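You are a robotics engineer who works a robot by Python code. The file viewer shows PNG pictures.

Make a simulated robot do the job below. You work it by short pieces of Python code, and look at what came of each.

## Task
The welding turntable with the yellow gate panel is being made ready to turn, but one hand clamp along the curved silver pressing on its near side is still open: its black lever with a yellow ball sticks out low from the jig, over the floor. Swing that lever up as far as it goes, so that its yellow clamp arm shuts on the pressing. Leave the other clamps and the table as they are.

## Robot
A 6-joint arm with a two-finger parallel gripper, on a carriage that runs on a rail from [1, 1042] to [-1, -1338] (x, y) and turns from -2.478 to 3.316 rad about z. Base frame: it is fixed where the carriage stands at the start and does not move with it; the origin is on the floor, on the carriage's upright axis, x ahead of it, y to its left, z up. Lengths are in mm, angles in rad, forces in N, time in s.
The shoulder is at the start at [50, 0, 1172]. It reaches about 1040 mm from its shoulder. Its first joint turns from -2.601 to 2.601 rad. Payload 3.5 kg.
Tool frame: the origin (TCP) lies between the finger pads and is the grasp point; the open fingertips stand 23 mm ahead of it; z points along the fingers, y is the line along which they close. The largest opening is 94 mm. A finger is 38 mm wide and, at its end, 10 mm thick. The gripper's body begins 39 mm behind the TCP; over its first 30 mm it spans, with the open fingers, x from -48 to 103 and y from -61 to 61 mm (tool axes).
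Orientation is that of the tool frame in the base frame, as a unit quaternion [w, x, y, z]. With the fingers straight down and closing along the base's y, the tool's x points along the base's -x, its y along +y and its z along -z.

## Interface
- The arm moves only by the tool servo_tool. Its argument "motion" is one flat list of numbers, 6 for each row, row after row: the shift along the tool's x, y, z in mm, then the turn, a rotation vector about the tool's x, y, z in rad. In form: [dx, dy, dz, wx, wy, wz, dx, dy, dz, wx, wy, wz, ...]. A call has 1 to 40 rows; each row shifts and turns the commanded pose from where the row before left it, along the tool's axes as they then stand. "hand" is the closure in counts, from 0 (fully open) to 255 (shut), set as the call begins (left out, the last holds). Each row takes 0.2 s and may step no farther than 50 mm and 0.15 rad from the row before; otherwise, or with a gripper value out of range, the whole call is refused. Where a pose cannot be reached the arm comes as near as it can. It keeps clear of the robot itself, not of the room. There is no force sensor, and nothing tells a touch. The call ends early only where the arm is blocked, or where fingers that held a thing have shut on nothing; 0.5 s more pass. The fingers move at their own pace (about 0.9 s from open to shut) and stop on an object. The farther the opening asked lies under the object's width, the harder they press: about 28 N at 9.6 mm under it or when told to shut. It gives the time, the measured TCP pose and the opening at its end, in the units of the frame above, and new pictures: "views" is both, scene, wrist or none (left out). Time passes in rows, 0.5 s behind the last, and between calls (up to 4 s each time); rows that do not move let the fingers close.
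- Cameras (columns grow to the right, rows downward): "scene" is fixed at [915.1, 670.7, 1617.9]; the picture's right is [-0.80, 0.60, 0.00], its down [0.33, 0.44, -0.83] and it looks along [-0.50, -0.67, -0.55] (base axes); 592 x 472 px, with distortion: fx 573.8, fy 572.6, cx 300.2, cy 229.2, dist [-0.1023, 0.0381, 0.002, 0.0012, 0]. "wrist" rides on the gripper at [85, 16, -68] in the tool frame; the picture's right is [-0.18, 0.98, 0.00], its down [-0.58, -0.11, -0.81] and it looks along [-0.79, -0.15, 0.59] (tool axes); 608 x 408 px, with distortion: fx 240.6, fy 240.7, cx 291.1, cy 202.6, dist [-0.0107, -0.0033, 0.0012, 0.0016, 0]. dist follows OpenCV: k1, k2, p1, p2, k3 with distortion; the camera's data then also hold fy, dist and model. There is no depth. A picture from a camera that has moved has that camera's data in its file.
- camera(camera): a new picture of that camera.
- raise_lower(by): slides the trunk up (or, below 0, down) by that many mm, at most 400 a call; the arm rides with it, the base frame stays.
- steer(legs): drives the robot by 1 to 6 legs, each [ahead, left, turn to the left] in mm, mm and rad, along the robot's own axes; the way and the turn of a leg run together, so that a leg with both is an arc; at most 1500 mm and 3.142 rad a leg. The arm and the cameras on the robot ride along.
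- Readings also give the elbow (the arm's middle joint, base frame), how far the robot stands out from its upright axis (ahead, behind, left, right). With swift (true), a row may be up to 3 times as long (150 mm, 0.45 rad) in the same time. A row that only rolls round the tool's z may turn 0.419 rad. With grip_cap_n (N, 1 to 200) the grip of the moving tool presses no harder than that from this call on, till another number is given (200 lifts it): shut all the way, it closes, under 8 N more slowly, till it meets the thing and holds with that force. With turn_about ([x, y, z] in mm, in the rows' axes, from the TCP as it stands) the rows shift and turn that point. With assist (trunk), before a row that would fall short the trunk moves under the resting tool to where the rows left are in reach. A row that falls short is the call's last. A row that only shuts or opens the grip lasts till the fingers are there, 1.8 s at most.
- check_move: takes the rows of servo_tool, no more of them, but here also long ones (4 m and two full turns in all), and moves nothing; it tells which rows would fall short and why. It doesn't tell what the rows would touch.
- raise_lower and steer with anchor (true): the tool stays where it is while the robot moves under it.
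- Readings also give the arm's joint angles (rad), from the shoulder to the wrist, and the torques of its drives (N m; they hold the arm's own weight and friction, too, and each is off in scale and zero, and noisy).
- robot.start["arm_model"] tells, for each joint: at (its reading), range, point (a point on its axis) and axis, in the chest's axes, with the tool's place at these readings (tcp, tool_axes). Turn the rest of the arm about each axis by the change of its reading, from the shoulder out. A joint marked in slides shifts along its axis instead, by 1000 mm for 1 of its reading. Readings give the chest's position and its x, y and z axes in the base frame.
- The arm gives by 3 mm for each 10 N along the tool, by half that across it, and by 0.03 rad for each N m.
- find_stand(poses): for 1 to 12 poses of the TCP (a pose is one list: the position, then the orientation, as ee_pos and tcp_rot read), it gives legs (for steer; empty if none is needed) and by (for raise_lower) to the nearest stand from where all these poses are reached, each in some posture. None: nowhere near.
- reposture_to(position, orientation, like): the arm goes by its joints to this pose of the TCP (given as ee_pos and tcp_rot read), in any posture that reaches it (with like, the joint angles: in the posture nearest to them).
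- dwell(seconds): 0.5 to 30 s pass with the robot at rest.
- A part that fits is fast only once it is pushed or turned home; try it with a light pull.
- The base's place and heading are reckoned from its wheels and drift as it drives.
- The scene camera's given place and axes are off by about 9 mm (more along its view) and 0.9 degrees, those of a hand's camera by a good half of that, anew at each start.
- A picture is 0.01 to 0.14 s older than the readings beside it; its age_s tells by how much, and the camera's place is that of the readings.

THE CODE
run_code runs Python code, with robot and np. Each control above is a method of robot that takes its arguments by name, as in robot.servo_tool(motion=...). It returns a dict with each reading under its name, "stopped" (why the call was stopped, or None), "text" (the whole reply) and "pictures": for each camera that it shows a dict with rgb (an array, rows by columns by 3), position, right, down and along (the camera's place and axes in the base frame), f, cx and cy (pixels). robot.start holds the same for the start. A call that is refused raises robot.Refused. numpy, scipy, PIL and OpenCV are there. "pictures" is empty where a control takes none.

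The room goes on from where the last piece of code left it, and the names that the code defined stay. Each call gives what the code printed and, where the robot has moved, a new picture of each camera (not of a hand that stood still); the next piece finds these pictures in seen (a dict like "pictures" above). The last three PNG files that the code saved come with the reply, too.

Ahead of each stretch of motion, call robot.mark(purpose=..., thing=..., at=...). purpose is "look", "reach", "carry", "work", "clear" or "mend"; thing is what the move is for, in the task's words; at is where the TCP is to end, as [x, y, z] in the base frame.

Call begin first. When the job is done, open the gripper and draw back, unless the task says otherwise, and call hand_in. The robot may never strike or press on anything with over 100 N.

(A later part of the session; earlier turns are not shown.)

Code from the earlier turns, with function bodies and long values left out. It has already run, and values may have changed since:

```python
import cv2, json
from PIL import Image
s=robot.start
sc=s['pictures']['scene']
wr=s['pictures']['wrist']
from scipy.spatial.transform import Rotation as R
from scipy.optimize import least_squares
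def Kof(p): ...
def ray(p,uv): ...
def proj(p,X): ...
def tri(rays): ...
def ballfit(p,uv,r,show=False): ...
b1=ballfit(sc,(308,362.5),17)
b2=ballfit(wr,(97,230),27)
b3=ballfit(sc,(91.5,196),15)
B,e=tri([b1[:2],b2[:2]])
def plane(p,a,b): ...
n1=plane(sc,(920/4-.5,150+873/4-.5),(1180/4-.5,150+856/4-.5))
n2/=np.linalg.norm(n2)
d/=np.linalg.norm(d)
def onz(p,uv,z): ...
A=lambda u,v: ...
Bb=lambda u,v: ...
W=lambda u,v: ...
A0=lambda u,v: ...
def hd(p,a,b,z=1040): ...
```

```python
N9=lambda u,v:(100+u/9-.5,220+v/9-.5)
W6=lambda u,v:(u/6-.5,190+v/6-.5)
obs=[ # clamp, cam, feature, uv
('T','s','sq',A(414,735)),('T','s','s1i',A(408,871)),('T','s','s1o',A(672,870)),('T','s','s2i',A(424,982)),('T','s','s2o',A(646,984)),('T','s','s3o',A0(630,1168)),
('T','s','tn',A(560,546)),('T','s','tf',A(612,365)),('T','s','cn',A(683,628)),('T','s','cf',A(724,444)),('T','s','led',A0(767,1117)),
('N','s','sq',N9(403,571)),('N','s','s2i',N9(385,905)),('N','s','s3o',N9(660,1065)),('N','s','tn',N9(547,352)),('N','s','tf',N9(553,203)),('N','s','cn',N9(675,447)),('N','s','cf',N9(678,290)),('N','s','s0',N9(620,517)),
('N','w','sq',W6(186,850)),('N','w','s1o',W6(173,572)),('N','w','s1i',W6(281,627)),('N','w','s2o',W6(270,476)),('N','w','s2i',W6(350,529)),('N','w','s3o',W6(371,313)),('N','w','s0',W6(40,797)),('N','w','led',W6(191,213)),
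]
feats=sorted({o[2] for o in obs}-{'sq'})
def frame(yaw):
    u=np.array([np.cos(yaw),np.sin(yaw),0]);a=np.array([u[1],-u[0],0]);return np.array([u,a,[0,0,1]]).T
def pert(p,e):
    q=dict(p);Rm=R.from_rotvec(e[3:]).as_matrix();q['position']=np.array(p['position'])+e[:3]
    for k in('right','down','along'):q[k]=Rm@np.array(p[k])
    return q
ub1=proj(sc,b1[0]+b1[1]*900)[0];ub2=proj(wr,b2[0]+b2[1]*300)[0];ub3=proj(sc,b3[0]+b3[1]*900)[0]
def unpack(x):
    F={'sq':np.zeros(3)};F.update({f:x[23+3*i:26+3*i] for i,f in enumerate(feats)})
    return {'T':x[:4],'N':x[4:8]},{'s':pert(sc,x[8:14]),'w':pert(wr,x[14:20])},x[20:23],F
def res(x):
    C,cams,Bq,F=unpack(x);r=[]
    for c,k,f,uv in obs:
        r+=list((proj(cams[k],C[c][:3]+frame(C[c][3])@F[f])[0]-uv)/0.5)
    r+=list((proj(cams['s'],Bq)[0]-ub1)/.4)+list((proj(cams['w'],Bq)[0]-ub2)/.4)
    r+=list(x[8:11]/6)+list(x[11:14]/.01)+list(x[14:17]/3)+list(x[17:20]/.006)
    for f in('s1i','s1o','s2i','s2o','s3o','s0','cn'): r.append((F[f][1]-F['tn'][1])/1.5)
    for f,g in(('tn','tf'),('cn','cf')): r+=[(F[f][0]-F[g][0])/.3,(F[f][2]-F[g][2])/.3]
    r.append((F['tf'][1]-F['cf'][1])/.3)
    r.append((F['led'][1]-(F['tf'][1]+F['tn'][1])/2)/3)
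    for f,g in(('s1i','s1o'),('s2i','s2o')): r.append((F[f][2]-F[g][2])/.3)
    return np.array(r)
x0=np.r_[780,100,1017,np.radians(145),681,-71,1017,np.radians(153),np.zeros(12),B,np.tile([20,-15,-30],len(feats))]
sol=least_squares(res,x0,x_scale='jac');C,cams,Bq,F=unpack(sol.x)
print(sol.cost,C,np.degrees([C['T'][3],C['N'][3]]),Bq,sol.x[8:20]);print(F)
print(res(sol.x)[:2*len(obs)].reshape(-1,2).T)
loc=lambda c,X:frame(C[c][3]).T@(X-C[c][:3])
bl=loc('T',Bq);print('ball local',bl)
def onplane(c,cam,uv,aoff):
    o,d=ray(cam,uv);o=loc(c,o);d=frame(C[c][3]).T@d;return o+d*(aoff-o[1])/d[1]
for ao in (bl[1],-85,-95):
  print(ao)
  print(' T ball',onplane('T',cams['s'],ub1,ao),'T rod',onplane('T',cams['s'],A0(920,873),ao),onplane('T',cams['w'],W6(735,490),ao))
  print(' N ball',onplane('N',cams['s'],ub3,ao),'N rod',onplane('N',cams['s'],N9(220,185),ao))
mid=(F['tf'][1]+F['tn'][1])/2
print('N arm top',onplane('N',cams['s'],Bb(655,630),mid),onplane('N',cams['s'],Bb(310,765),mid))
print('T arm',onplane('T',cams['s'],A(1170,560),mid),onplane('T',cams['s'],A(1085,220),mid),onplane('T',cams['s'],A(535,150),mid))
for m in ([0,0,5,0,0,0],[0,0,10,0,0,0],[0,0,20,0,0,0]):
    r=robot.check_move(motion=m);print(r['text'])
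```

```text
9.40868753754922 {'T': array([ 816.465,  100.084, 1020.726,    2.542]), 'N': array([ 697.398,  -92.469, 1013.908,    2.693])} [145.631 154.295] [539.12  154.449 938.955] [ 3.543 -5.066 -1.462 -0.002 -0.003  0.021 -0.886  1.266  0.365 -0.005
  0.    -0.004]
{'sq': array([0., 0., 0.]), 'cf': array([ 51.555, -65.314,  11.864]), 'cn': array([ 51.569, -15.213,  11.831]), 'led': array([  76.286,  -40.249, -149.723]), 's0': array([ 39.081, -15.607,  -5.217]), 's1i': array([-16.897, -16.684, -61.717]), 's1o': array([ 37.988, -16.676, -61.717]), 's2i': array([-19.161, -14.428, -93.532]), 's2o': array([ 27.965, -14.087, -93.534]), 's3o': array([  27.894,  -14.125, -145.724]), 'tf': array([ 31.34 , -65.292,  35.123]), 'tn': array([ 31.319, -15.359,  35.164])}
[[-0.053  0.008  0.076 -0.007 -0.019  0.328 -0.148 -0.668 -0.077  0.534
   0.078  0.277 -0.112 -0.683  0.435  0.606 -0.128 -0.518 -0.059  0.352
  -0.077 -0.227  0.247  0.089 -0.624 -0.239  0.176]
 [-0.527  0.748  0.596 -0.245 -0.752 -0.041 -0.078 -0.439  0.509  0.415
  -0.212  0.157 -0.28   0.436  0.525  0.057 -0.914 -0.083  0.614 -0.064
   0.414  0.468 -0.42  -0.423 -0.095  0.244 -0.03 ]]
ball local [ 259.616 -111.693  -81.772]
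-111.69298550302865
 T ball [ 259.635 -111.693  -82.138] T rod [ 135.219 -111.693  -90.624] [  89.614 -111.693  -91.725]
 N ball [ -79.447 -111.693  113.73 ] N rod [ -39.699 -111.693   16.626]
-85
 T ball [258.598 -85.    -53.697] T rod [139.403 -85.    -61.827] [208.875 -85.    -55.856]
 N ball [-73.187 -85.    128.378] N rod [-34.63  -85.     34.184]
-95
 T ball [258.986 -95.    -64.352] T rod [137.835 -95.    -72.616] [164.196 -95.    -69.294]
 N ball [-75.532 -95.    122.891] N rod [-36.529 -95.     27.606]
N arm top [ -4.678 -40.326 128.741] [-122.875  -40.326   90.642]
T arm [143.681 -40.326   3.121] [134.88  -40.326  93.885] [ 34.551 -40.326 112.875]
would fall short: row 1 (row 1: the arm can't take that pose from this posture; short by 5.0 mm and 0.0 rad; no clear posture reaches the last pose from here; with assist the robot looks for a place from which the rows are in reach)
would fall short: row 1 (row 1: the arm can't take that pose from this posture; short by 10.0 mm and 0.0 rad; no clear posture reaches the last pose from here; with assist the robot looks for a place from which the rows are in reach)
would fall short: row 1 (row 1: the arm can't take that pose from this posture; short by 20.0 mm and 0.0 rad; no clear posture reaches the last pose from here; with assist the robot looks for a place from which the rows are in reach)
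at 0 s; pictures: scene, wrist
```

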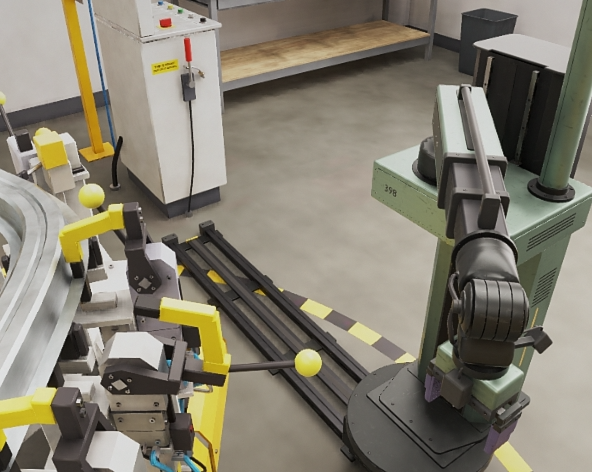

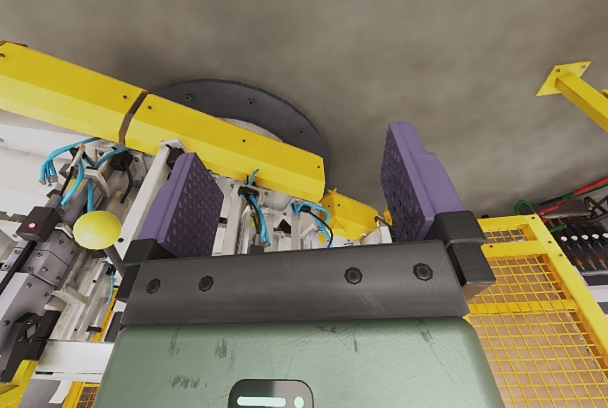

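```python
am=s['arm_model']
def fk(q,chest=(0,0,1171.5)):
    p=np.array(am['tcp'],float);M=np.array(am['tool_axes']).T
    for i in range(6,-1,-1):
        dq=q[i]-am['at'][i];ax=np.array(am['axis'][i])
        if not ax.any():continue
        if am['slides'][i]:p=p+ax*dq*1000
        else:
            Rm=R.from_rotvec(ax/np.linalg.norm(ax)*dq).as_matrix();c=np.array(am['point'][i]);p=c+Rm@(p-c);M=Rm@M
    return p+np.array(chest),M
def ik(p,M,q0,chest):
    ex=lambda x:[x[0],0,x[1],x[1],x[2],x[3],x[4]]
    def f(x):
        a,b=fk(ex(x),chest);return np.r_[a-p,200*R.from_matrix(b@M.T).as_rotvec()]
    r=least_squares(f,[q0[0],q0[2],q0[4],q0[5],q0[6]]);return np.array(ex(r.x)),np.linalg.norm(r.fun)
Fr=frame(C['T'][3]);U,Aa,Z=Fr.T
piv=C['T'][:3]+Fr@np.array([22,-111.7,-98]);Rl=238
def pose_at(th,wz,psi,piv,Rl,U,Aa,k=1.0):
    rad=np.cos(th)*U+np.sin(th)*Z;p=piv+Rl*rad
    ph=np.arcsin(np.clip((wz-p[2])/172,-1,1))
    back=np.cos(psi)*U-np.sin(psi)*Aa
    z=-(np.cos(ph)*back+np.sin(ph)*Z)
    y=-(np.cos(psi)*Aa+np.sin(psi)*U)
    return p,np.array([np.cross(y,z),y,z]).T,np.degrees(ph),np.degrees(np.arcsin(y@rad))
for cy in (0,-230):
  for dz in (0,45):
    print('cy',cy,'dz',dz);wz=939+172+dz;q=np.array([-.3,0,.05,.05,0,-1.57,-2.2])
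    th0=np.degrees(np.arcsin((939+dz-piv[2])/Rl))
    for th in [th0,th0+2,th0+6,30,40,50,60,75,90,105,118]:
        psi=np.radians(np.interp(th,[20,70],[0,25]))
        p,M,ph,tl=pose_at(np.radians(th),wz,psi,piv,Rl,U,Aa)
        q,e=ik(p,M,q,(0,cy,wz));print(round(th),p.round(),round(ph),round(tl),q[[0,2,4,5,6]],round(e,1))
im=cv2.resize(sc['rgb'],None,fx=5,fy=5,interpolation=cv2.INTER_CUBIC)
p0=np.array(s['ee_pos']);M0=R.from_quat(np.roll(s['tcp_rot'],-1)).as_matrix()
for cam,col in((sc,(255,0,0)),(cams['s'],(0,255,255))):
  for t in [(0,0,0),(85,16,-68),(0,0,-172),(19,57,23),(-19,57,23),(-19,47,23),(19,-47,23),(-19,-47,23),(-19,-57,23),(-48,0,-39)]:
    u=(proj(cam,p0+M0@np.array(t))[0]+.5)*5;cv2.circle(im,tuple(int(v) for v in u),4,col,-1)
Image.fromarray(im[1100:2360,1950:2900]).save('a.png')
```

```text
cy 0 dz 0
4 [539. 154. 939.] 90 0 [-0.305  0.056  0.    -1.571 -2.236] 0.0
6 [540. 154. 947.] 72 0 [-0.39   0.041 -0.263 -1.402 -2.129] 0.0
10 [542. 153. 964.] 59 0 [-0.451  0.032 -0.482 -1.311 -2.026] 0.0
30 [ 565.  137. 1042.] 24 -4 [-0.515  0.017 -1.096 -1.078 -1.809] 0.0
40 [ 585.  123. 1076.] 12 -8 [-0.468  0.014 -1.308 -0.91  -1.734] 0.0
50 [ 609.  107. 1105.] 2 -10 [-0.391  0.015 -1.519 -0.73  -1.609] 0.0
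60 [ 637.   87. 1129.] -6 -10 [-0.299  0.02  -1.768 -0.559 -1.403] 0.0
75 [ 684.   55. 1153.] -14 -6 [-0.173  0.038 -2.217 -0.414 -0.966] 0.0
90 [ 735.   20. 1161.] -17 0 [-0.09   0.062 -2.449 -0.385 -0.73 ] 0.0
105 [ 786.  -14. 1153.] -14 6 [-0.022  0.086 -2.504 -0.306 -0.66 ] 0.0
118 [ 827.  -43. 1133.] -7 11 [ 0.025  0.105 -2.318 -0.188 -0.832] 0.0
cy 0 dz 45
15 [545. 150. 984.] 90 0 [-0.294  0.059  0.    -1.571 -2.247] 0.0
17 [547. 149. 992.] 72 0 [-0.373  0.044 -0.255 -1.4   -2.146] 0.0
21 [ 552.  146. 1008.] 60 0 [-0.425  0.036 -0.463 -1.301 -2.061] 0.0
30 [ 565.  137. 1042.] 42 -4 [-0.46   0.025 -0.749 -1.136 -1.996] 0.0
40 [ 585.  123. 1076.] 28 -8 [-0.439  0.019 -0.964 -0.959 -1.95 ] 0.0
50 [ 609.  107. 1105.] 17 -10 [-0.38   0.017 -1.13  -0.768 -1.898] 0.0
60 [ 637.   87. 1129.] 9 -10 [-0.298  0.021 -1.273 -0.569 -1.823] 0.0
75 [ 684.   55. 1153.] 1 -6 [-0.177  0.036 -1.512 -0.341 -1.626] 0.0
90 [ 735.   20. 1161.] -2 0 [-0.093  0.059 -1.679 -0.258 -1.466] 0.0
105 [ 786.  -14. 1153.] 1 6 [-0.024  0.083 -1.466 -0.188 -1.673] 0.0
118 [ 827.  -43. 1133.] 8 11 [ 0.025  0.105 -0.795 -0.193 -2.337] 0.0
cy -230 dz 0
4 [539. 154. 939.] 90 0 [-0.666  0.111  0.    -1.571 -1.876] 0.0
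6 [540. 154. 947.] 72 0 [-0.747  0.104 -0.304 -1.503 -1.784] 0.0
10 [542. 153. 964.] 59 0 [-0.802  0.101 -0.537 -1.484 -1.715] 0.0
30 [ 565.  137. 1042.] 24 -4 [-0.865  0.091 -1.149 -1.395 -1.649] 0.0
40 [ 585.  123. 1076.] 12 -8 [-0.837  0.085 -1.354 -1.269 -1.636] 0.0
50 [ 609.  107. 1105.] 2 -10 [-0.781  0.079 -1.532 -1.12  -1.587] 0.0
60 [ 637.   87. 1129.] -6 -10 [-0.707  0.077 -1.698 -0.962 -1.498] 0.0
75 [ 684.   55. 1153.] -14 -6 [-0.587  0.082 -1.922 -0.782 -1.317] 0.0
90 [ 735.   20. 1161.] -17 0 [-0.487  0.096 -2.033 -0.705 -1.208] 0.0
105 [ 786.  -14. 1153.] -14 6 [-0.402  0.11  -2.007 -0.61  -1.206] 0.0
118 [ 827.  -43. 1133.] -7 11 [-0.339  0.123 -1.831 -0.517 -1.343] 0.0
cy -230 dz 45
15 [545. 150. 984.] 90 0 [-0.654  0.112  0.    -1.571 -1.887] 0.0
17 [547. 149. 992.] 72 0 [-0.732  0.105 -0.298 -1.499 -1.799] 0.0
21 [ 552.  146. 1008.] 60 0 [-0.779  0.102 -0.522 -1.47  -1.743] 0.0
30 [ 565.  137. 1042.] 42 -4 [-0.817  0.095 -0.83  -1.392 -1.732] 0.0
40 [ 585.  123. 1076.] 28 -8 [-0.81   0.087 -1.061 -1.275 -1.732] 0.0
50 [ 609.  107. 1105.] 17 -10 [-0.769  0.081 -1.237 -1.13  -1.718] 0.0
60 [ 637.   87. 1129.] 9 -10 [-0.705  0.077 -1.378 -0.965 -1.682] 0.0
75 [ 684.   55. 1153.] 1 -6 [-0.593  0.08  -1.542 -0.757 -1.591] 0.0
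90 [ 735.   20. 1161.] -2 0 [-0.495  0.093 -1.616 -0.659 -1.535] 0.0
105 [ 786.  -14. 1153.] 1 6 [-0.406  0.108 -1.535 -0.57  -1.601] 0.0
118 [ 827.  -43. 1133.] 8 11 [-0.339  0.123 -1.296 -0.519 -1.81 ] 0.0
at 0 s; pictures: a.png
```

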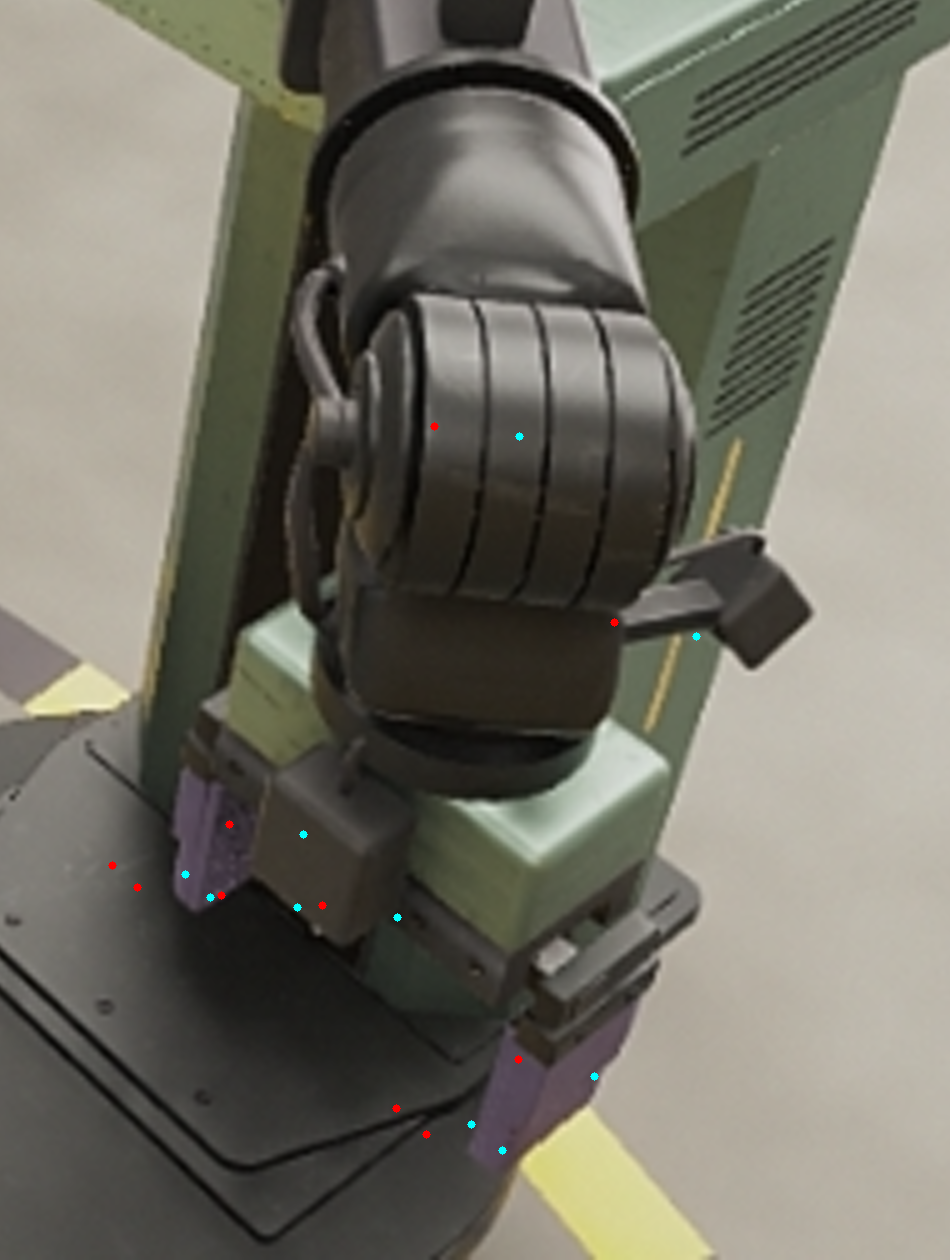

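```python
robot.mark(purpose='reach',thing='yellow ball of the open clamp lever',at=[540,154,939])
r1=robot.steer(legs=[[0,-230,0]]);print(r1['text'])
```

```text
clock: 1.9
ee_pos: [439.8, 158.4, 998.9]
tcp_rot: [0.0, 0.0, 1.0, 0.001]
grip_width: 94.0
joint angles: [-0.782, 0.0, 0.075, 0.075, 0.0, -1.569, 0.784]
joint torques: [0.16, -0.06, 0.08, -0.21, 0.04, 0.0, -0.02]
elbow: [370.2, 86.3, 1170.9]
trunk travel left (down, up): [-697.0, 273.0]
robot x, y, heading: [-0.8, -233.2, -0.002]
stands out: [493.0, 287.0, 1483.0, 1317.0]
chest position: [-0.7, -230.2, 1172.0]
chest axes: [[1.0, 0.0017, 0.0], [-0.0017, 1.0, 0.0001], [0.0, -0.0001, 1.0]]
at 2 s; pictures: scene, wrist
```

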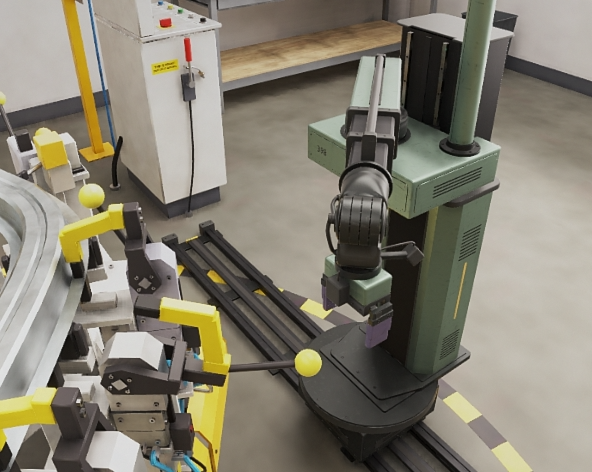

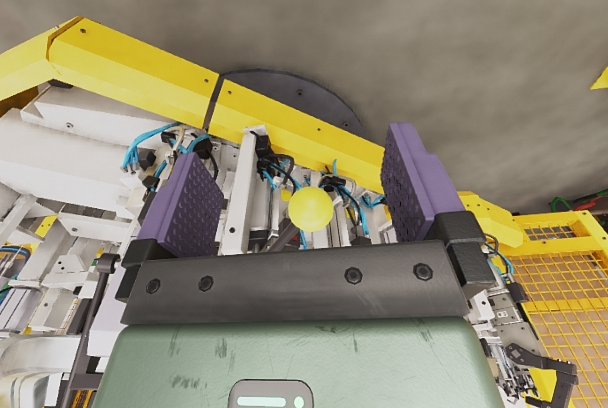

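```python
w2=seen['wrist'];s2=seen['scene'];print({a:b for a,b in w2.items() if a!='rgb'})
b4=ballfit(w2,(311,209),25)
B2,e=tri([b2[:2],b4[:2]]);print(B2,e,[np.linalg.norm(B2-b[0])*np.sin(b[2]) for b in(b2,b4)])
Image.fromarray(w2['rgb']).crop((200,120,400,270)).resize((1400,1050),Image.BICUBIC).save('a.png')
Image.fromarray(w2['rgb']).crop((0,200,180,408)).resize((1080,1248),Image.BICUBIC).save('b.png')
Image.fromarray(w2['rgb']).crop((450,230,608,408)).resize((1106,1246),Image.BICUBIC).save('c.png')
```

```text
{'position': array([ 354.8,  174. , 1068.6]), 'right': array([0.182, 0.983, 0.001]), 'down': array([ 0.58 , -0.108,  0.807]), 'along': array([ 0.794, -0.147, -0.59 ]), 'f': 240.6, 'cx': 291.1, 'cy': 202.6, 'fy': 240.7, 'dist': array([-0.011, -0.003,  0.001,  0.002,  0.   ]), 'model': 'radial', 'age_s': 0.031}
[538.894 157.796 939.829] [np.float64(0.6842737184247744), np.float64(0.6842737184249831)] [np.float64(20.80695513174886), np.float64(21.382495019540954)]
at 2 s; pictures: a.png, b.png, c.png
```

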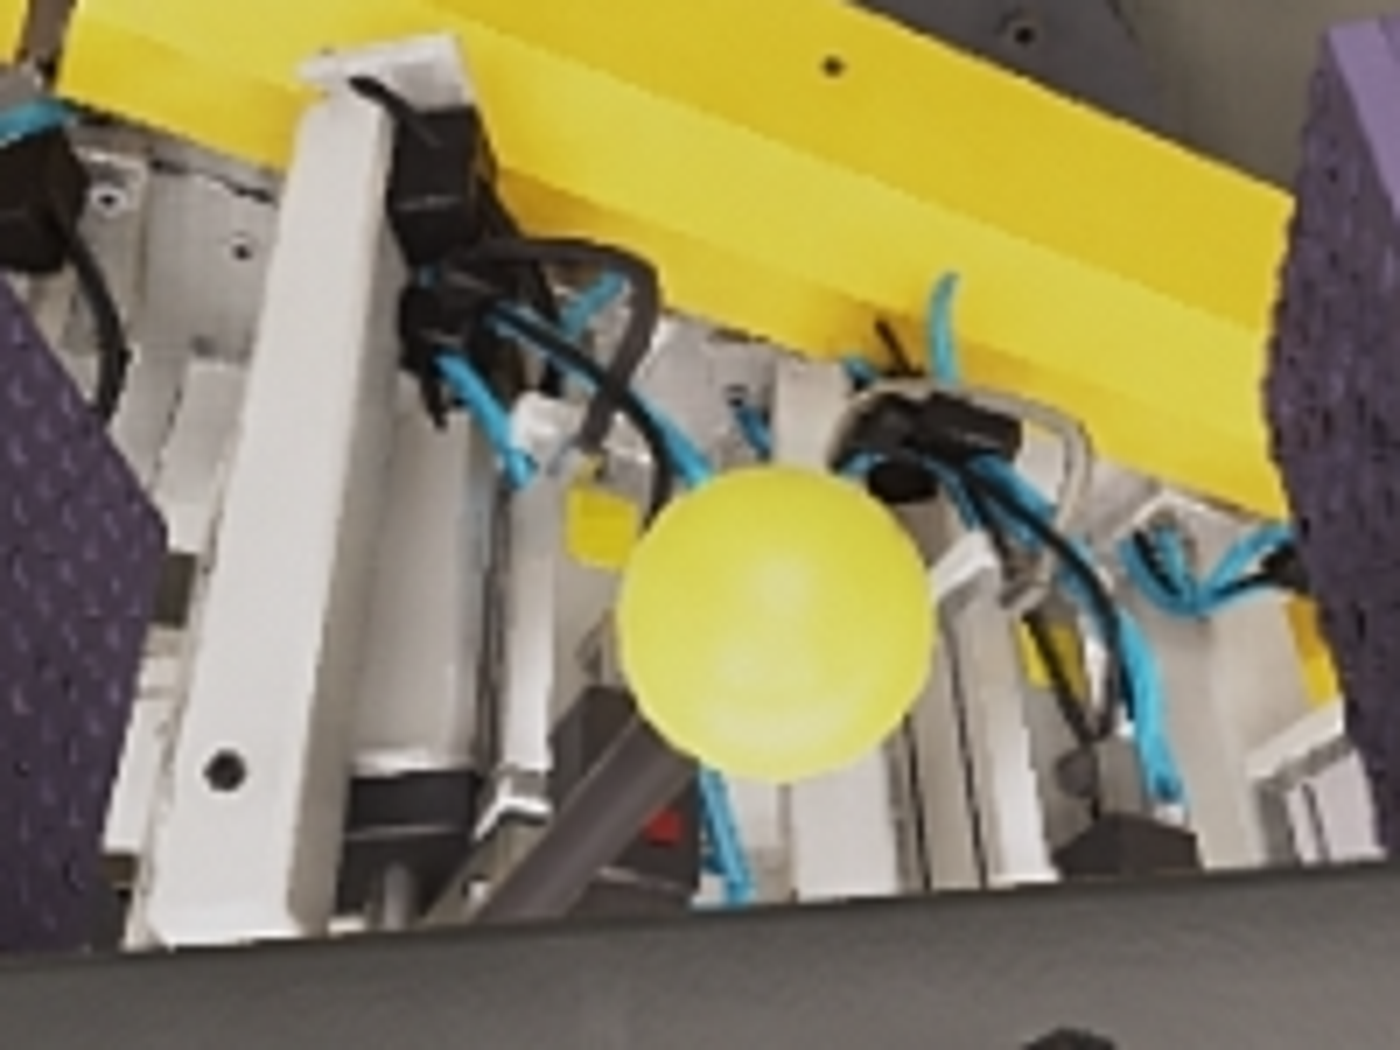

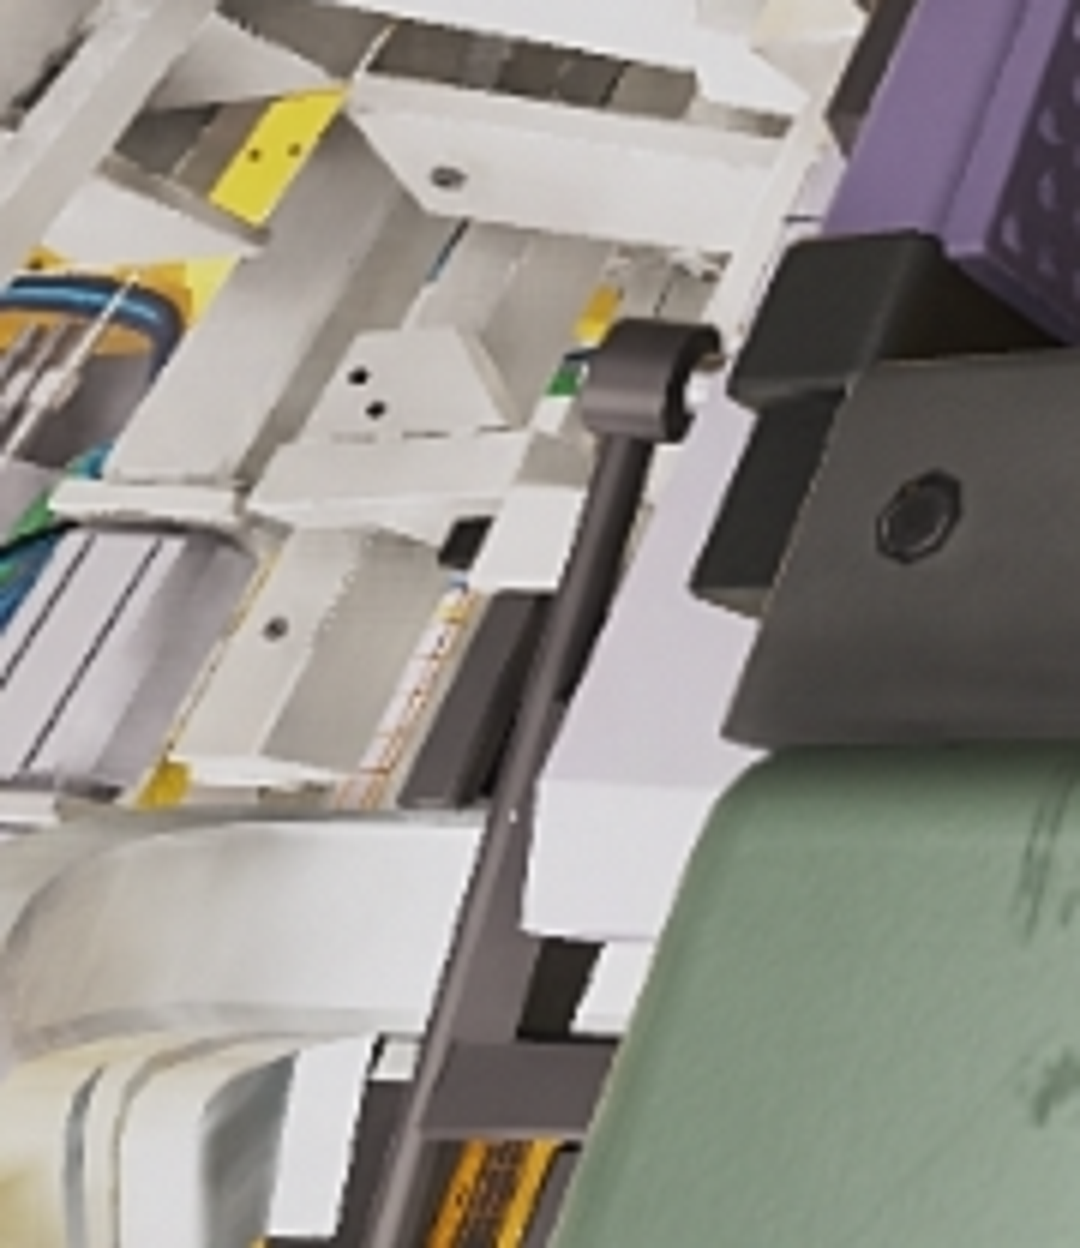

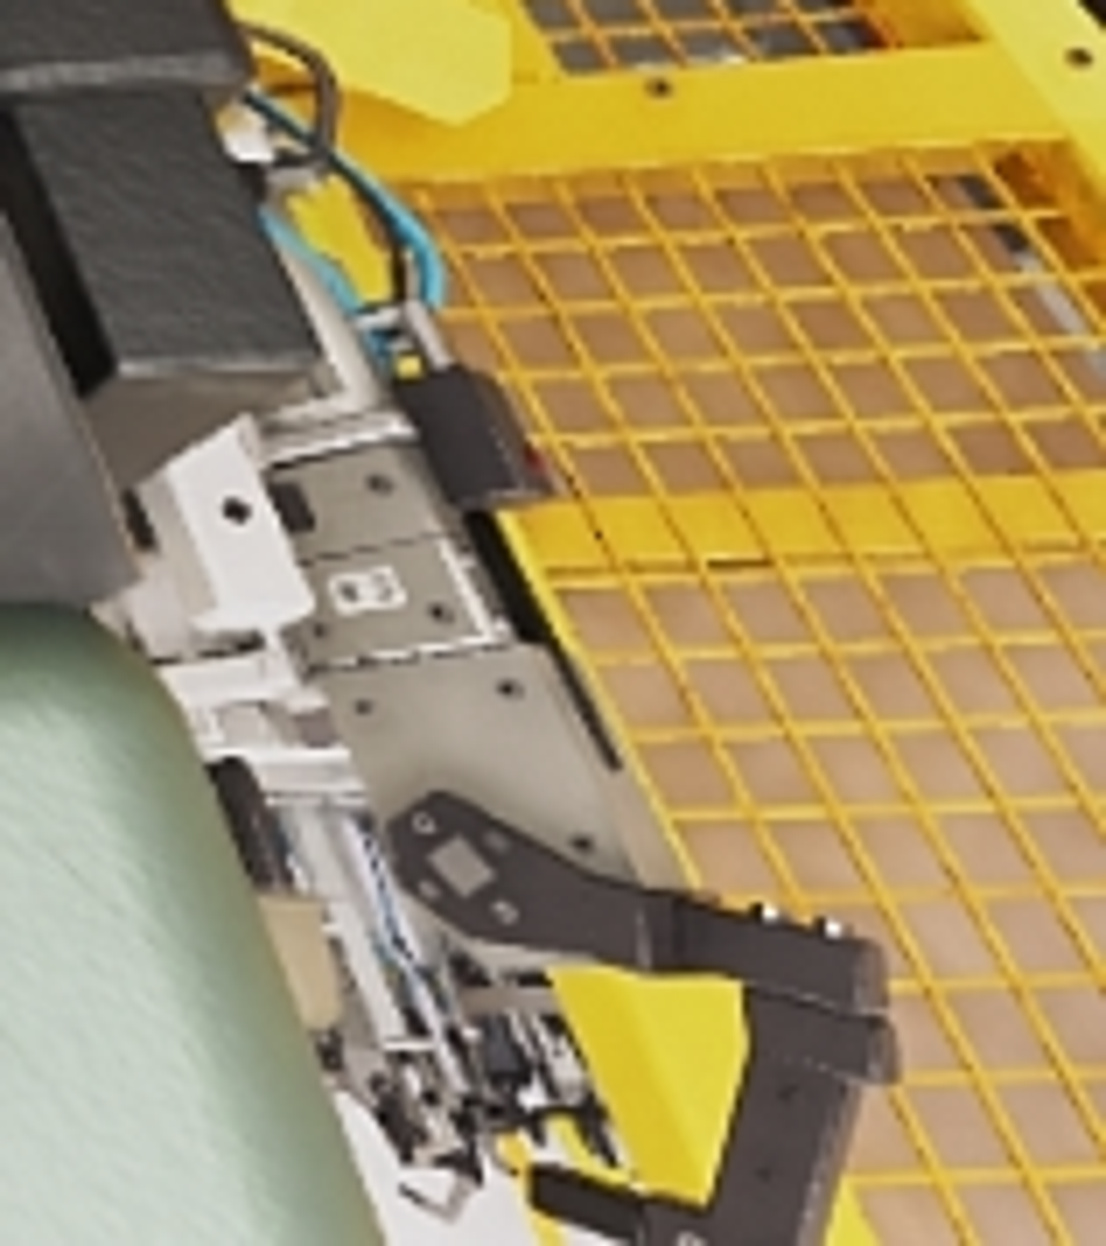

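```python
def getpose(r): return np.array(r['ee_pos'],float),R.from_quat(np.roll(r['tcp_rot'],-1)).as_matrix()
def rows_of(p,M,poses):
    out=[]
    for p2,M2 in poses:
        out+=list(M.T@(p2-p))+list(R.from_matrix(M.T@M2).as_rotvec());p,M=p2,M2
    return [float(v) for v in out]
Md=np.diag([-1.,1,-1]);pc=np.array([440.6,158.2,999.3])
pe=np.array([538.5,157,999.3]);tot=np.radians(145.6);n=18
way=[(pc+(pe-pc)*i/n,R.from_rotvec([0,0,tot*i/n]).as_matrix()@Md) for i in range(1,n+1)]
print(robot.check_move(motion=rows_of(pc,Md,way))['text'])
robot.mark(purpose='reach',thing='yellow ball of the open clamp lever',at=[539,157,940])
r2=robot.servo_tool(motion=rows_of(pc,Md,way[:5]),hand=0,views='both');print(r2['text'])
w3=r2['pictures']['wrist'];s3=r2['pictures']['scene']
Image.fromarray(w3['rgb']).crop((0,180,200,408)).resize((1200,1368),Image.BICUBIC).save('a.png')
```

```text
every row is in reach
clock: 3.4
ee_pos: [468.2, 156.5, 1000.0]
tcp_rot: [0.0, -0.348, 0.938, -0.002]
grip_width: 94.0
joint angles: [-0.749, 0.0, 0.086, 0.086, -0.003, -1.569, 0.04]
joint torques: [-0.09, -0.01, -0.12, -0.29, 0.06, -0.09, 0.02]
elbow: [395.4, 85.4, 1172.1]
joints allow a turn about the tool's z of: [2.967, -2.967]
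trunk travel left (down, up): [-697.0, 273.0]
robot x, y, heading: [-0.5, -233.0, 0.004]
stands out: [523.0, 287.0, 1484.0, 1317.0]
chest position: [-0.8, -230.7, 1172.0]
chest axes: [[1.0, 0.0017, 0.0001], [-0.0017, 1.0, 0.0], [-0.0001, 0.0, 1.0]]
at 3 s; pictures: scene, wrist, a.png
```

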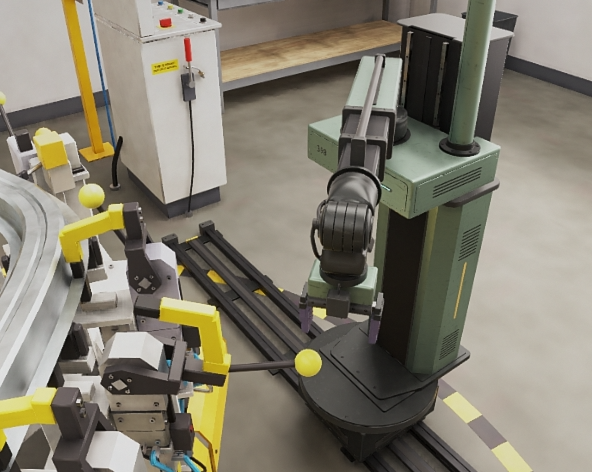

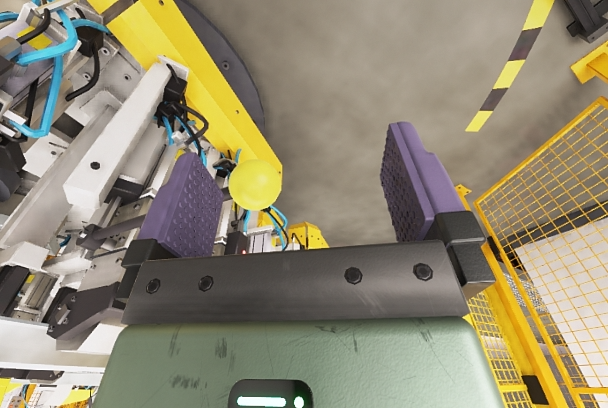

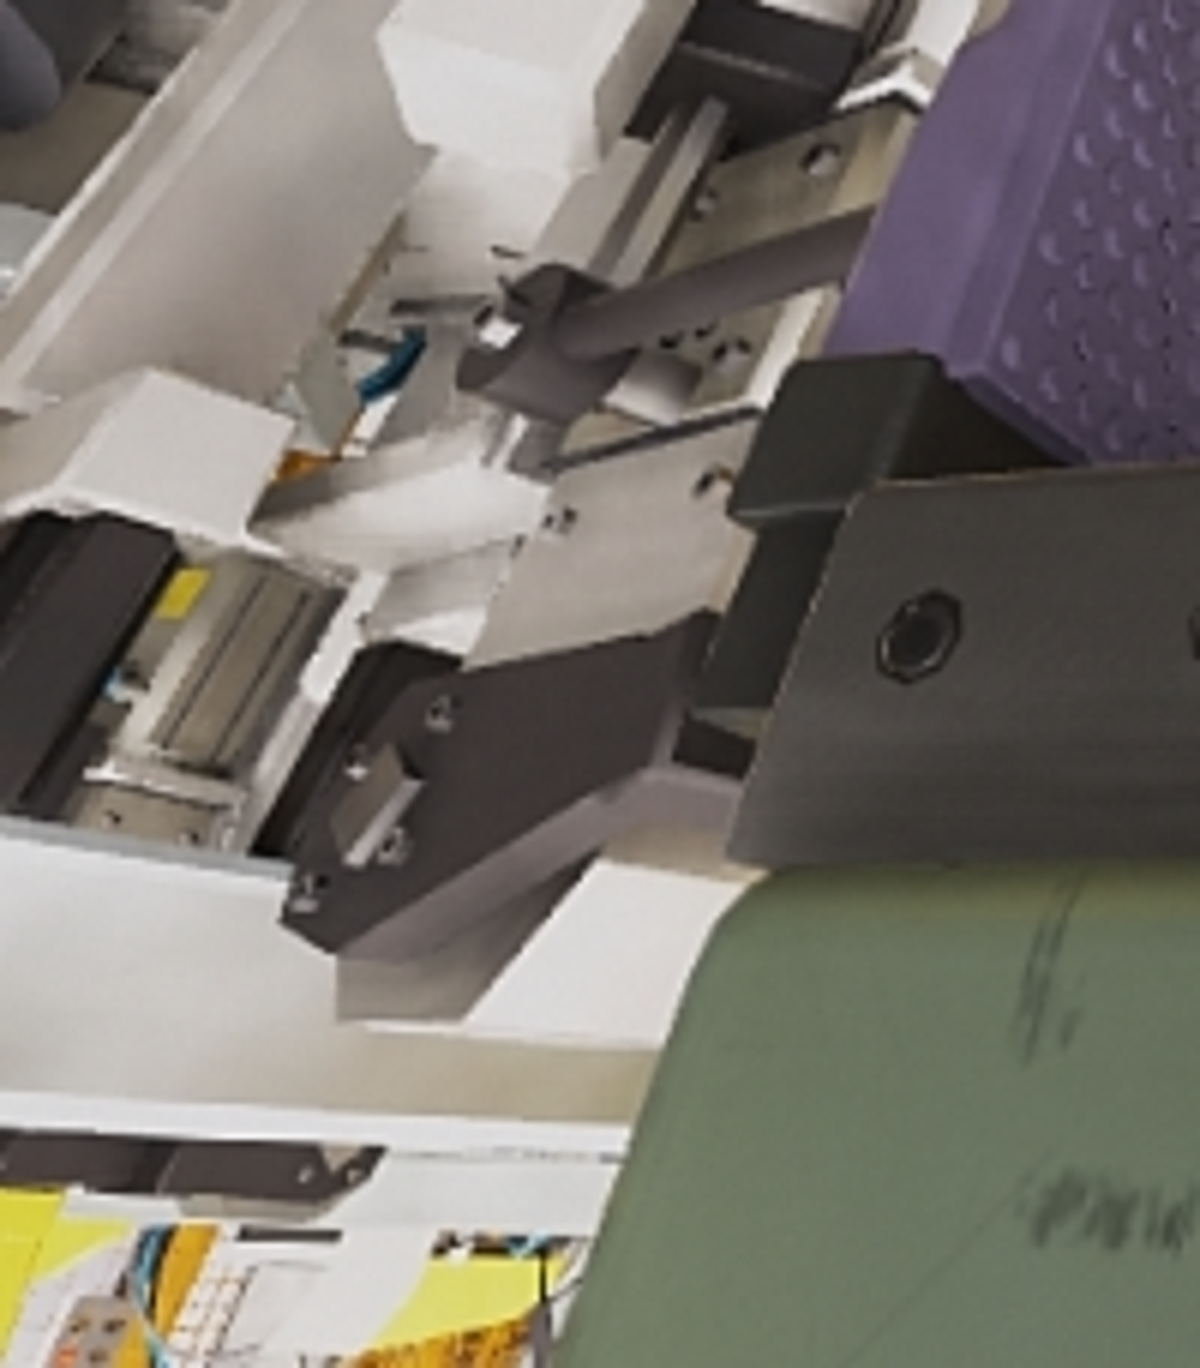

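```python
W3=lambda u,v:(u/6-.5,180+v/6-.5);W2a=lambda u,v:(200+u/7-.5,120+v/7-.5);W2b=lambda u,v:(u/6-.5,200+v/6-.5)
def dark(p,uv,r=3):
    g=p['rgb'].astype(float)[...,:2].mean(2);x,y=int(round(uv[0])),int(round(uv[1]))
    for _ in range(2):
        P=g[y-r:y+r+1,x-r:x+r+1];w=np.clip(np.median(P)-P-10,0,None);yy,xx=np.mgrid[y-r:y+r+1,x-r:x+r+1]
        c=((w*xx).sum()/w.sum(),(w*yy).sum()/w.sum());x,y=int(round(c[0])),int(round(c[1]))
    return c
obs2=obs+[('T','w3','s1oF',W3(713,483)),('T','w3','s1iF',W3(562,520)),('T','w3','s2oF',W3(733,352)),('T','w3','s3oF',W3(820,157)),('T','w3','sqF',W3(370,803)),('T','w3','tf',W3(467,1020)),('T','w3','cf',W3(600,858)),
('N','w2','cf',W2b(540,780)),('N','w2','tf',W2b(523,930)),('T','w3','hub',W3(553,345)),('N','w2','hub',W2b(648,380)),('T','w3','bolt',W3(493,323)),('T','w3','shaft',W3(672,392))]
ties={'ball':[('s',ub1),('w',ub2),('w2',proj(w2,b4[0]+b4[1]*200)[0]),('w3',(254.5,184.3))],
'post':[('w',dark(wr,W(483,560),4)),('w2',dark(w2,W2a(225,771),5)),('w3',dark(w3,(95,166),7))],
'h1':[('w',dark(wr,W(598,30))),('w2',dark(w2,(228,91)))],'h2':[('w',dark(wr,W(975,162))),('w2',dark(w2,W2a(832,66))),('w3',dark(w3,(238,112)))],
'h0':[('w',dark(wr,(125,97))),('w2',dark(w2,(207,81)))]}
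rods=[('T','s',A0(920,873)),('T','s',A0(1050,864.5)),('T','w',W6(735,490)),('T','w2',W2a(530,910)),('T','w2',W2a(668,740)),('T','w3',W3(600,327)),('T','w3',W3(850,247)),('N','s',N9(220,185)),('N','w2',W2b(622,450)),('N','w2',W2b(580,590))]
S5=lambda u,v:((1950+u)/5-.5,(1100+v)/5-.5)
f2=sorted({o[2] for o in obs2}-{'sq'});tk=list(ties)
tp={'w':getpose(s)[1],'w2':getpose(r1)[1],'w3':getpose(r2)[1]};raw={'w':wr,'w2':w2,'w3':w3}
def wcam(p,M,m,e=np.zeros(6)): return pert(p,np.r_[M@m[:3],M@m[3:]]+e)
def un2(x):
    C={'T':x[:4],'N':x[4:8]};cams={'s':pert(sc,x[8:14])}
    for i,k in enumerate(raw):cams[k]=wcam(raw[k],tp[k],x[14:20],x[20+6*i:26+6*i])
    T={k:x[39+3*i:42+3*i] for i,k in enumerate(tk)};o=39+3*len(tk)
    F={'sq':np.zeros(3)};F.update({f:x[o+3*i:o+3+3*i] for i,f in enumerate(f2)})
    return C,cams,T,F,x[38]
def res2(x):
    C,cams,T,F,thc=un2(x);r=[];G=lambda c,l:C[c][:3]+frame(C[c][3])@l
    for c,k,f,uv in obs2:r+=list((proj(cams[k],G(c,F[f]))[0]-uv)/(.9 if f in('hub','bolt','shaft') else .5))
    for t in tk:
        for k,uv in ties[t]:r+=list((proj(cams[k],T[t])[0]-uv)/.4)
    bl=frame(C['T'][3]).T@(T['ball']-C['T'][:3]);d=bl-F['hub'];Rr=np.hypot(d[0],d[2])
    bn=F['hub']+[Rr*np.cos(thc),d[1],Rr*np.sin(thc)];BL={'T':bl,'N':bn}
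    r+=list((proj(cams['s'],G('N',bn))[0]-ub3)/.5)
    for c,k,uv in rods:
        o,dd=ray(cams[k],uv);nn=np.cross(G(c,F['hub'])-o,G(c,BL[c])-o);r.append(nn@dd/np.linalg.norm(nn)*cams[k]['f']/.7)
    r+=list(x[8:11]/6)+list(x[11:14]/.012)+list(x[14:17]/3)+list(x[17:20]/.006)+list(x[20:38]/np.tile([.6,.6,.6,.002,.002,.002],3))
    for f in('s1i','s1o','s2i','s2o','s3o','s0','cn'): r.append((F[f][1]-F['tn'][1])/1.5)
    for f in('s1i','s1o','s2o','s3o','sq'):r.append((F[f][1]+F[f+'F'][1]-F['tn'][1]-F['tf'][1])/1.)
    for f,g in[('tn','tf'),('cn','cf'),('hub','bolt'),('hub','shaft')]+[(f,f+'F') for f in('s1i','s1o','s2o','s3o','sq')]: r+=[(F[f][0]-F[g][0])/.3,(F[f][2]-F[g][2])/.3]
    r.append((F['tf'][1]-F['cf'][1])/.3);r.append((F['led'][1]-(F['tf'][1]+F['tn'][1])/2)/3);r.append((F['shaft'][1]-F['tf'][1])/3)
    for f,g in(('s1i','s1o'),('s2i','s2o')): r.append((F[f][2]-F[g][2])/.3)
    return np.array(r)
init=dict(F);init.update({f+'F':F[f]*[1,-1,1]+[0,-80,0] for f in('s1i','s1o','s2o','s3o','sq')});init.update(hub=[10,-100,-90],bolt=[10,-115,-90],shaft=[10,-66,-90])
x0=np.r_[sol.x[:14],np.zeros(24),2.0,B2,[700,20,800],[750,-50,450],[750,250,450],[750,-100,450],np.concatenate([init[f] for f in f2])]
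sol2=least_squares(res2,x0,x_scale='jac',loss='soft_l1');C2,cams2,T2,F2,thc=un2(sol2.x)
rr=res2(sol2.x);print(sol2.cost,rr.round(1))
print(C2,np.degrees([C2['T'][3],C2['N'][3],thc]),T2,F2,sol2.x[8:38],sep='\n')
cov=np.linalg.inv(sol2.jac.T@sol2.jac);print('sd yaw',np.degrees(cov[3,3]**.5))
Fr=frame(C2['T'][3]);bl=Fr.T@(T2['ball']-C2['T'][:3]);d=bl-F2['hub'];print(bl,d,np.hypot(d[0],d[2]),np.degrees(np.arctan2(d[2],d[0])))
im=cv2.resize(w3['rgb'],None,fx=8,fy=8,interpolation=cv2.INTER_CUBIC)
o=cams2['w3']['position'];nn=T2['ball']-o;nn/=np.linalg.norm(nn);e1=np.cross(nn,Z);e1/=np.linalg.norm(e1);e2=np.cross(nn,e1)
for t in np.arange(0,6.28,.2):
    u=(proj(cams2['w3'],T2['ball']+21*(np.cos(t)*e1+np.sin(t)*e2))[0]+.5)*8;cv2.circle(im,tuple(int(v) for v in u),2,(255,0,0),-1)
Image.fromarray(im[1150:1800,1700:2400]).save('a.png')
```

```text
56.216148300659334 [ -0.   -0.5   0.2   0.9  -0.2   0.4   0.2  -1.1  -0.   -1.3   0.1  -0.7
   0.6  -0.2  -1.   -0.3   0.5   0.5   0.    1.1   0.1  -0.7   0.2   0.7
  -0.2   0.7  -0.2   1.7   1.    0.4  -0.   -0.3   0.6  -0.5  -0.9   0.4
  -0.3   1.    0.2   0.5  -0.1   0.3   0.3   0.2   0.3  -0.1   0.   -0.2
  -0.2  -0.1  -0.6   0.1   0.3  -0.2   0.2  -0.2   0.2   1.    0.1  -0.1
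   0.1   0.2   0.1  -0.1  -0.4   0.   -1.   -0.1  -0.4   0.2   0.3  -0.3
   2.5  -0.3  -2.3  -0.1   0.4  -1.6   0.7  -0.5  -0.3  -0.    0.3   0.3
   0.2   0.1  -0.4  -0.2  -0.2   0.1   0.9  -0.3  -0.3   0.   -0.1  -0.4
   0.1   0.3  -0.1  -0.4   0.2  -0.1  -0.2   0.3  -0.   -0.2   0.    0.2
  -2.  -19.9  -0.3  -0.2  -0.6   1.2  -0.3  -1.   -0.6  -6.7  -0.9  -0.4
  -2.9  -2.   -1.6  -0.2  -0.9   2.    2.4  -0.1  -0.5   0.6  -0.8  -0.1
   0.3   0.5   0.3  -0.3   0.3   0.5  -0.5  -0.   -0.1   0.2  -0.1  -0.7
   0.3  -0.3  -0.1   0.2  -0.5   0.2  -0.6  -0.    0.7   1.8   1.8   0.4
  -0.1  -1.   -0.3  -0.1  -0.3  -0.2  -0.5   0.1  -0.5   0.1   0.1  -0.3
   0.1  -0.2   0.    0.3   0.1  -0.1   0.   -0.1   0.    0.1   0.   -0.1
  -0.4   0.9  -2.4  -0.1   0. ]
{'T': array([ 802.663,   97.525, 1017.19 ,    2.56 ]), 'N': array([ 688.319,  -83.085, 1017.55 ,    2.718])}
[146.666 155.745 112.057]
{'ball': array([532.993, 157.08 , 942.263]), 'post': array([697.98 ,   0.966, 857.423]), 'h1': array([642.33 , -42.49 , 483.547]), 'h2': array([796.326, 170.878, 485.696]), 'h0': array([603.418, -87.659, 482.258])}
{'sq': array([0., 0., 0.]), 'bolt': array([  20.087, -108.675,  -82.843]), 'cf': array([ 51.51 , -64.789,   9.708]), 'cn': array([ 51.372, -15.815,   9.725]), 'hub': array([ 20.119, -94.894, -82.924]), 'led': array([  75.445,  -37.677, -147.978]), 's0': array([ 38.355, -15.154,  -5.792]), 's1i': array([-16.854, -16.617, -61.364]), 's1iF': array([-16.857, -64.999, -61.445]), 's1o': array([ 37.338, -15.774, -61.339]), 's1oF': array([ 37.313, -65.08 , -61.297]), 's2i': array([-19.237, -14.602, -92.179]), 's2o': array([ 27.481, -12.979, -92.186]), 's2oF': array([ 27.467, -67.721, -92.162]), 's3o': array([  26.873,  -13.012, -143.926]), 's3oF': array([  26.87 ,  -67.913, -143.943]), 'shaft':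 array([ 20.085, -71.954, -82.87 ]), 'sqF': array([ -0.012, -80.821,   0.032]), 'tf': array([ 31.865, -64.895,  33.796]), 'tn': array([ 31.707, -15.708,  33.833])}
[-17.16  -11.706  -9.416  -0.003  -0.011   0.024   7.269  -0.164  -1.364
   0.004  -0.005  -0.001   0.157   0.298   0.173  -0.001   0.001   0.001
  -0.289  -0.018  -0.032   0.     -0.     -0.001   0.172  -0.206  -0.084
   0.     -0.001   0.   ]
sd yaw 0.7707600232486458
[258.031 -98.432 -74.927] [237.912  -3.538   7.997] 238.0467694394025 1.925087076298409
at 3 s; pictures: a.png
```

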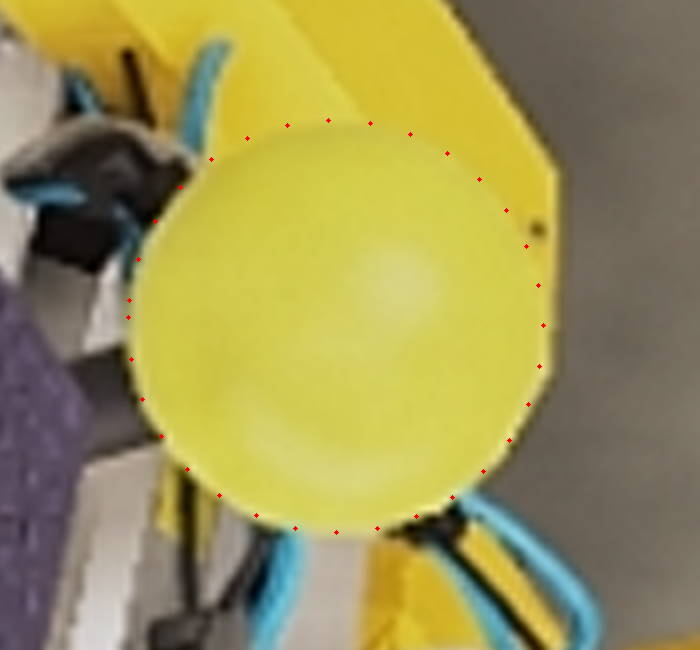

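```python
obs2=[(c,k,('hubN' if (f=='hub' and c=='N') else f),uv) for c,k,f,uv in obs2]+[('N','s','ballN',ub3)]
f2=sorted({o[2] for o in obs2}-{'sq'})
def res2(x,straight=2.):
    C,cams,T,F,thc=un2(x);r=[];G=lambda c,l:C[c][:3]+frame(C[c][3])@l
    for c,k,f,uv in obs2:r+=list((proj(cams[k],G(c,F[f]))[0]-uv)/(.9 if f in('hub','bolt','shaft','hubN') else .5))
    for t in tk:
        for k,uv in ties[t]:r+=list((proj(cams[k],T[t])[0]-uv)/.4)
    bl=frame(C['T'][3]).T@(T['ball']-C['T'][:3]);BL={'T':bl,'N':F['ballN']};H={'T':F['hub'],'N':F['hubN']}
    for c,k,uv in rods:
        o,dd=ray(cams[k],uv);nn=np.cross(G(c,H[c])-o,G(c,BL[c])-o);r.append(nn@dd/np.linalg.norm(nn)*cams[k]['f']/.7)
    r+=[thc-2,(bl[1]-F['hub'][1])/straight,(F['ballN'][1]-F['hubN'][1])/2]
    r+=list(x[8:11]/6)+list(x[11:14]/.012)+list(x[14:17]/3)+list(x[17:20]/.006)+list(x[20:38]/np.tile([.6,.6,.6,.002,.002,.002],3))
    for f in('s1i','s1o','s2i','s2o','s3o','s0','cn'): r.append((F[f][1]-F['tn'][1])/1.5)
    for f in('s1i','s1o','s2o','s3o','sq'):r.append((F[f][1]+F[f+'F'][1]-F['tn'][1]-F['tf'][1])/1.)
    for f,g in[('tn','tf'),('cn','cf'),('hub','bolt'),('hub','shaft')]+[(f,f+'F') for f in('s1i','s1o','s2o','s3o','sq')]: r+=[(F[f][0]-F[g][0])/.3,(F[f][2]-F[g][2])/.3]
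    r.append((F['tf'][1]-F['cf'][1])/.3);r.append((F['led'][1]-(F['tf'][1]+F['tn'][1])/2)/3);r.append((F['shaft'][1]-F['tf'][1]+2)/3)
    for f,g in(('s1i','s1o'),('s2i','s2o')): r.append((F[f][2]-F[g][2])/.3)
    return np.array(r)
init.update(hubN=[10,-90,-90],ballN=[-75,-90,125])
x0=np.r_[sol.x[:14],np.zeros(24),2.0,B2,[700,20,800],[750,-50,450],[750,250,450],[750,-100,450],np.concatenate([init[f] for f in f2])]
for st in (50,1.):
    sol2=least_squares(res2,x0,x_scale='jac',loss='soft_l1',args=(st,));C2,cams2,T2,F2,_=un2(sol2.x)
    rr=res2(sol2.x,st);print(sol2.cost,[(i,round(v,1)) for i,v in enumerate(rr) if abs(v)>1.3])
    print(C2,np.degrees([C2['T'][3],C2['N'][3]]),T2['ball'],{k:F2[k] for k in('hub','hubN','ballN','shaft','bolt','tf','tn')},sol2.x[8:20],sep='\n')
    cov=np.linalg.inv(sol2.jac.T@sol2.jac);ih=39+3*len(tk)+3*f2.index('hub');print('sd yaw',np.degrees(cov[3,3]**.5),'sd hub',np.sqrt(np.diag(cov)[ih:ih+3]))
    Fr=frame(C2['T'][3]);bl=Fr.T@(T2['ball']-C2['T'][:3])
    for d in(bl-F2['hub'],F2['ballN']-F2['hubN']):print(d,np.hypot(d[0],d[2]),np.degrees(np.arctan2(d[2],d[0])))
    print('hub',C2['T'][:3]+Fr@F2['hub'])
```

```text
20.102631359906738 [(19, np.float64(1.5)), (113, np.float64(1.6)), (124, np.float64(-2.7)), (128, np.float64(1.3)), (129, np.float64(2.3)), (155, np.float64(1.8)), (156, np.float64(2.2)), (157, np.float64(2.4))]
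{'T': array([ 805.238,   97.701, 1017.453,    2.54 ]), 'N': array([ 689.212,  -82.845, 1017.829,    2.692])}
[145.535 154.222]
[533.188 157.631 942.368]
{'hub': array([ 14.278, -96.204, -83.698]), 'hubN': array([  8.57 , -97.554, -86.32 ]), 'ballN': array([-74.785, -97.915, 117.277]), 'shaft': array([ 14.282, -70.371, -83.732]), 'bolt': array([  14.265, -107.611,  -83.664]), 'tf': array([ 30.676, -65.507,  33.79 ]), 'tn': array([ 30.62 , -16.254,  33.809])}
[ -3.866 -15.92   -6.437   0.004  -0.001   0.016   6.984   0.157  -1.153
   0.004  -0.006  -0.001]
sd yaw 0.7027194828018102 sd hub [3.849 1.837 1.637]
[243.933  -8.34    8.612] 244.08542582953174 2.0220807371851377
[-83.355  -0.361 203.597] 219.99929641878617 112.26477585649424
hub [739.024  26.463 933.756]
23.33084281011182 [(3, np.float64(1.4)), (14, np.float64(-1.9)), (113, np.float64(1.7)), (124, np.float64(-1.9)), (128, np.float64(1.8)), (129, np.float64(2.4)), (155, np.float64(1.4)), (156, np.float64(2.1)), (157, np.float64(2.3)), (185, np.float64(-1.6))]
{'T': array([ 805.665,   98.486, 1016.819,    2.565]), 'N': array([ 690.329,  -84.301, 1017.237,    2.703])}
[146.988 154.877]
[533.212 157.473 942.096]
{'hub': array([ 18.417, -97.902, -82.838]), 'hubN': array([  9.105, -98.147, -86.955]), 'ballN': array([-74.248, -98.518, 118.053]), 'shaft': array([ 18.413, -72.248, -82.857]), 'bolt': array([  18.405, -108.916,  -82.808]), 'tf': array([ 31.208, -65.449,  33.902]), 'tn': array([ 31.106, -16.22 ,  33.891])}
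[ -7.471 -11.139  -6.353   0.001  -0.002   0.022   7.091  -0.012  -1.142
   0.004  -0.005  -0.001]
sd yaw 0.5134176479813237 sd hub [3.656 1.747 1.584]
[242.188  -1.07    8.114] 242.32367394415127 1.9189280608463282
[-83.353  -0.371 205.008] 221.305577871555 112.12580623928328
hub [736.884  26.423 933.981]
at 3 s; pictures: none, as the robot has not moved
```

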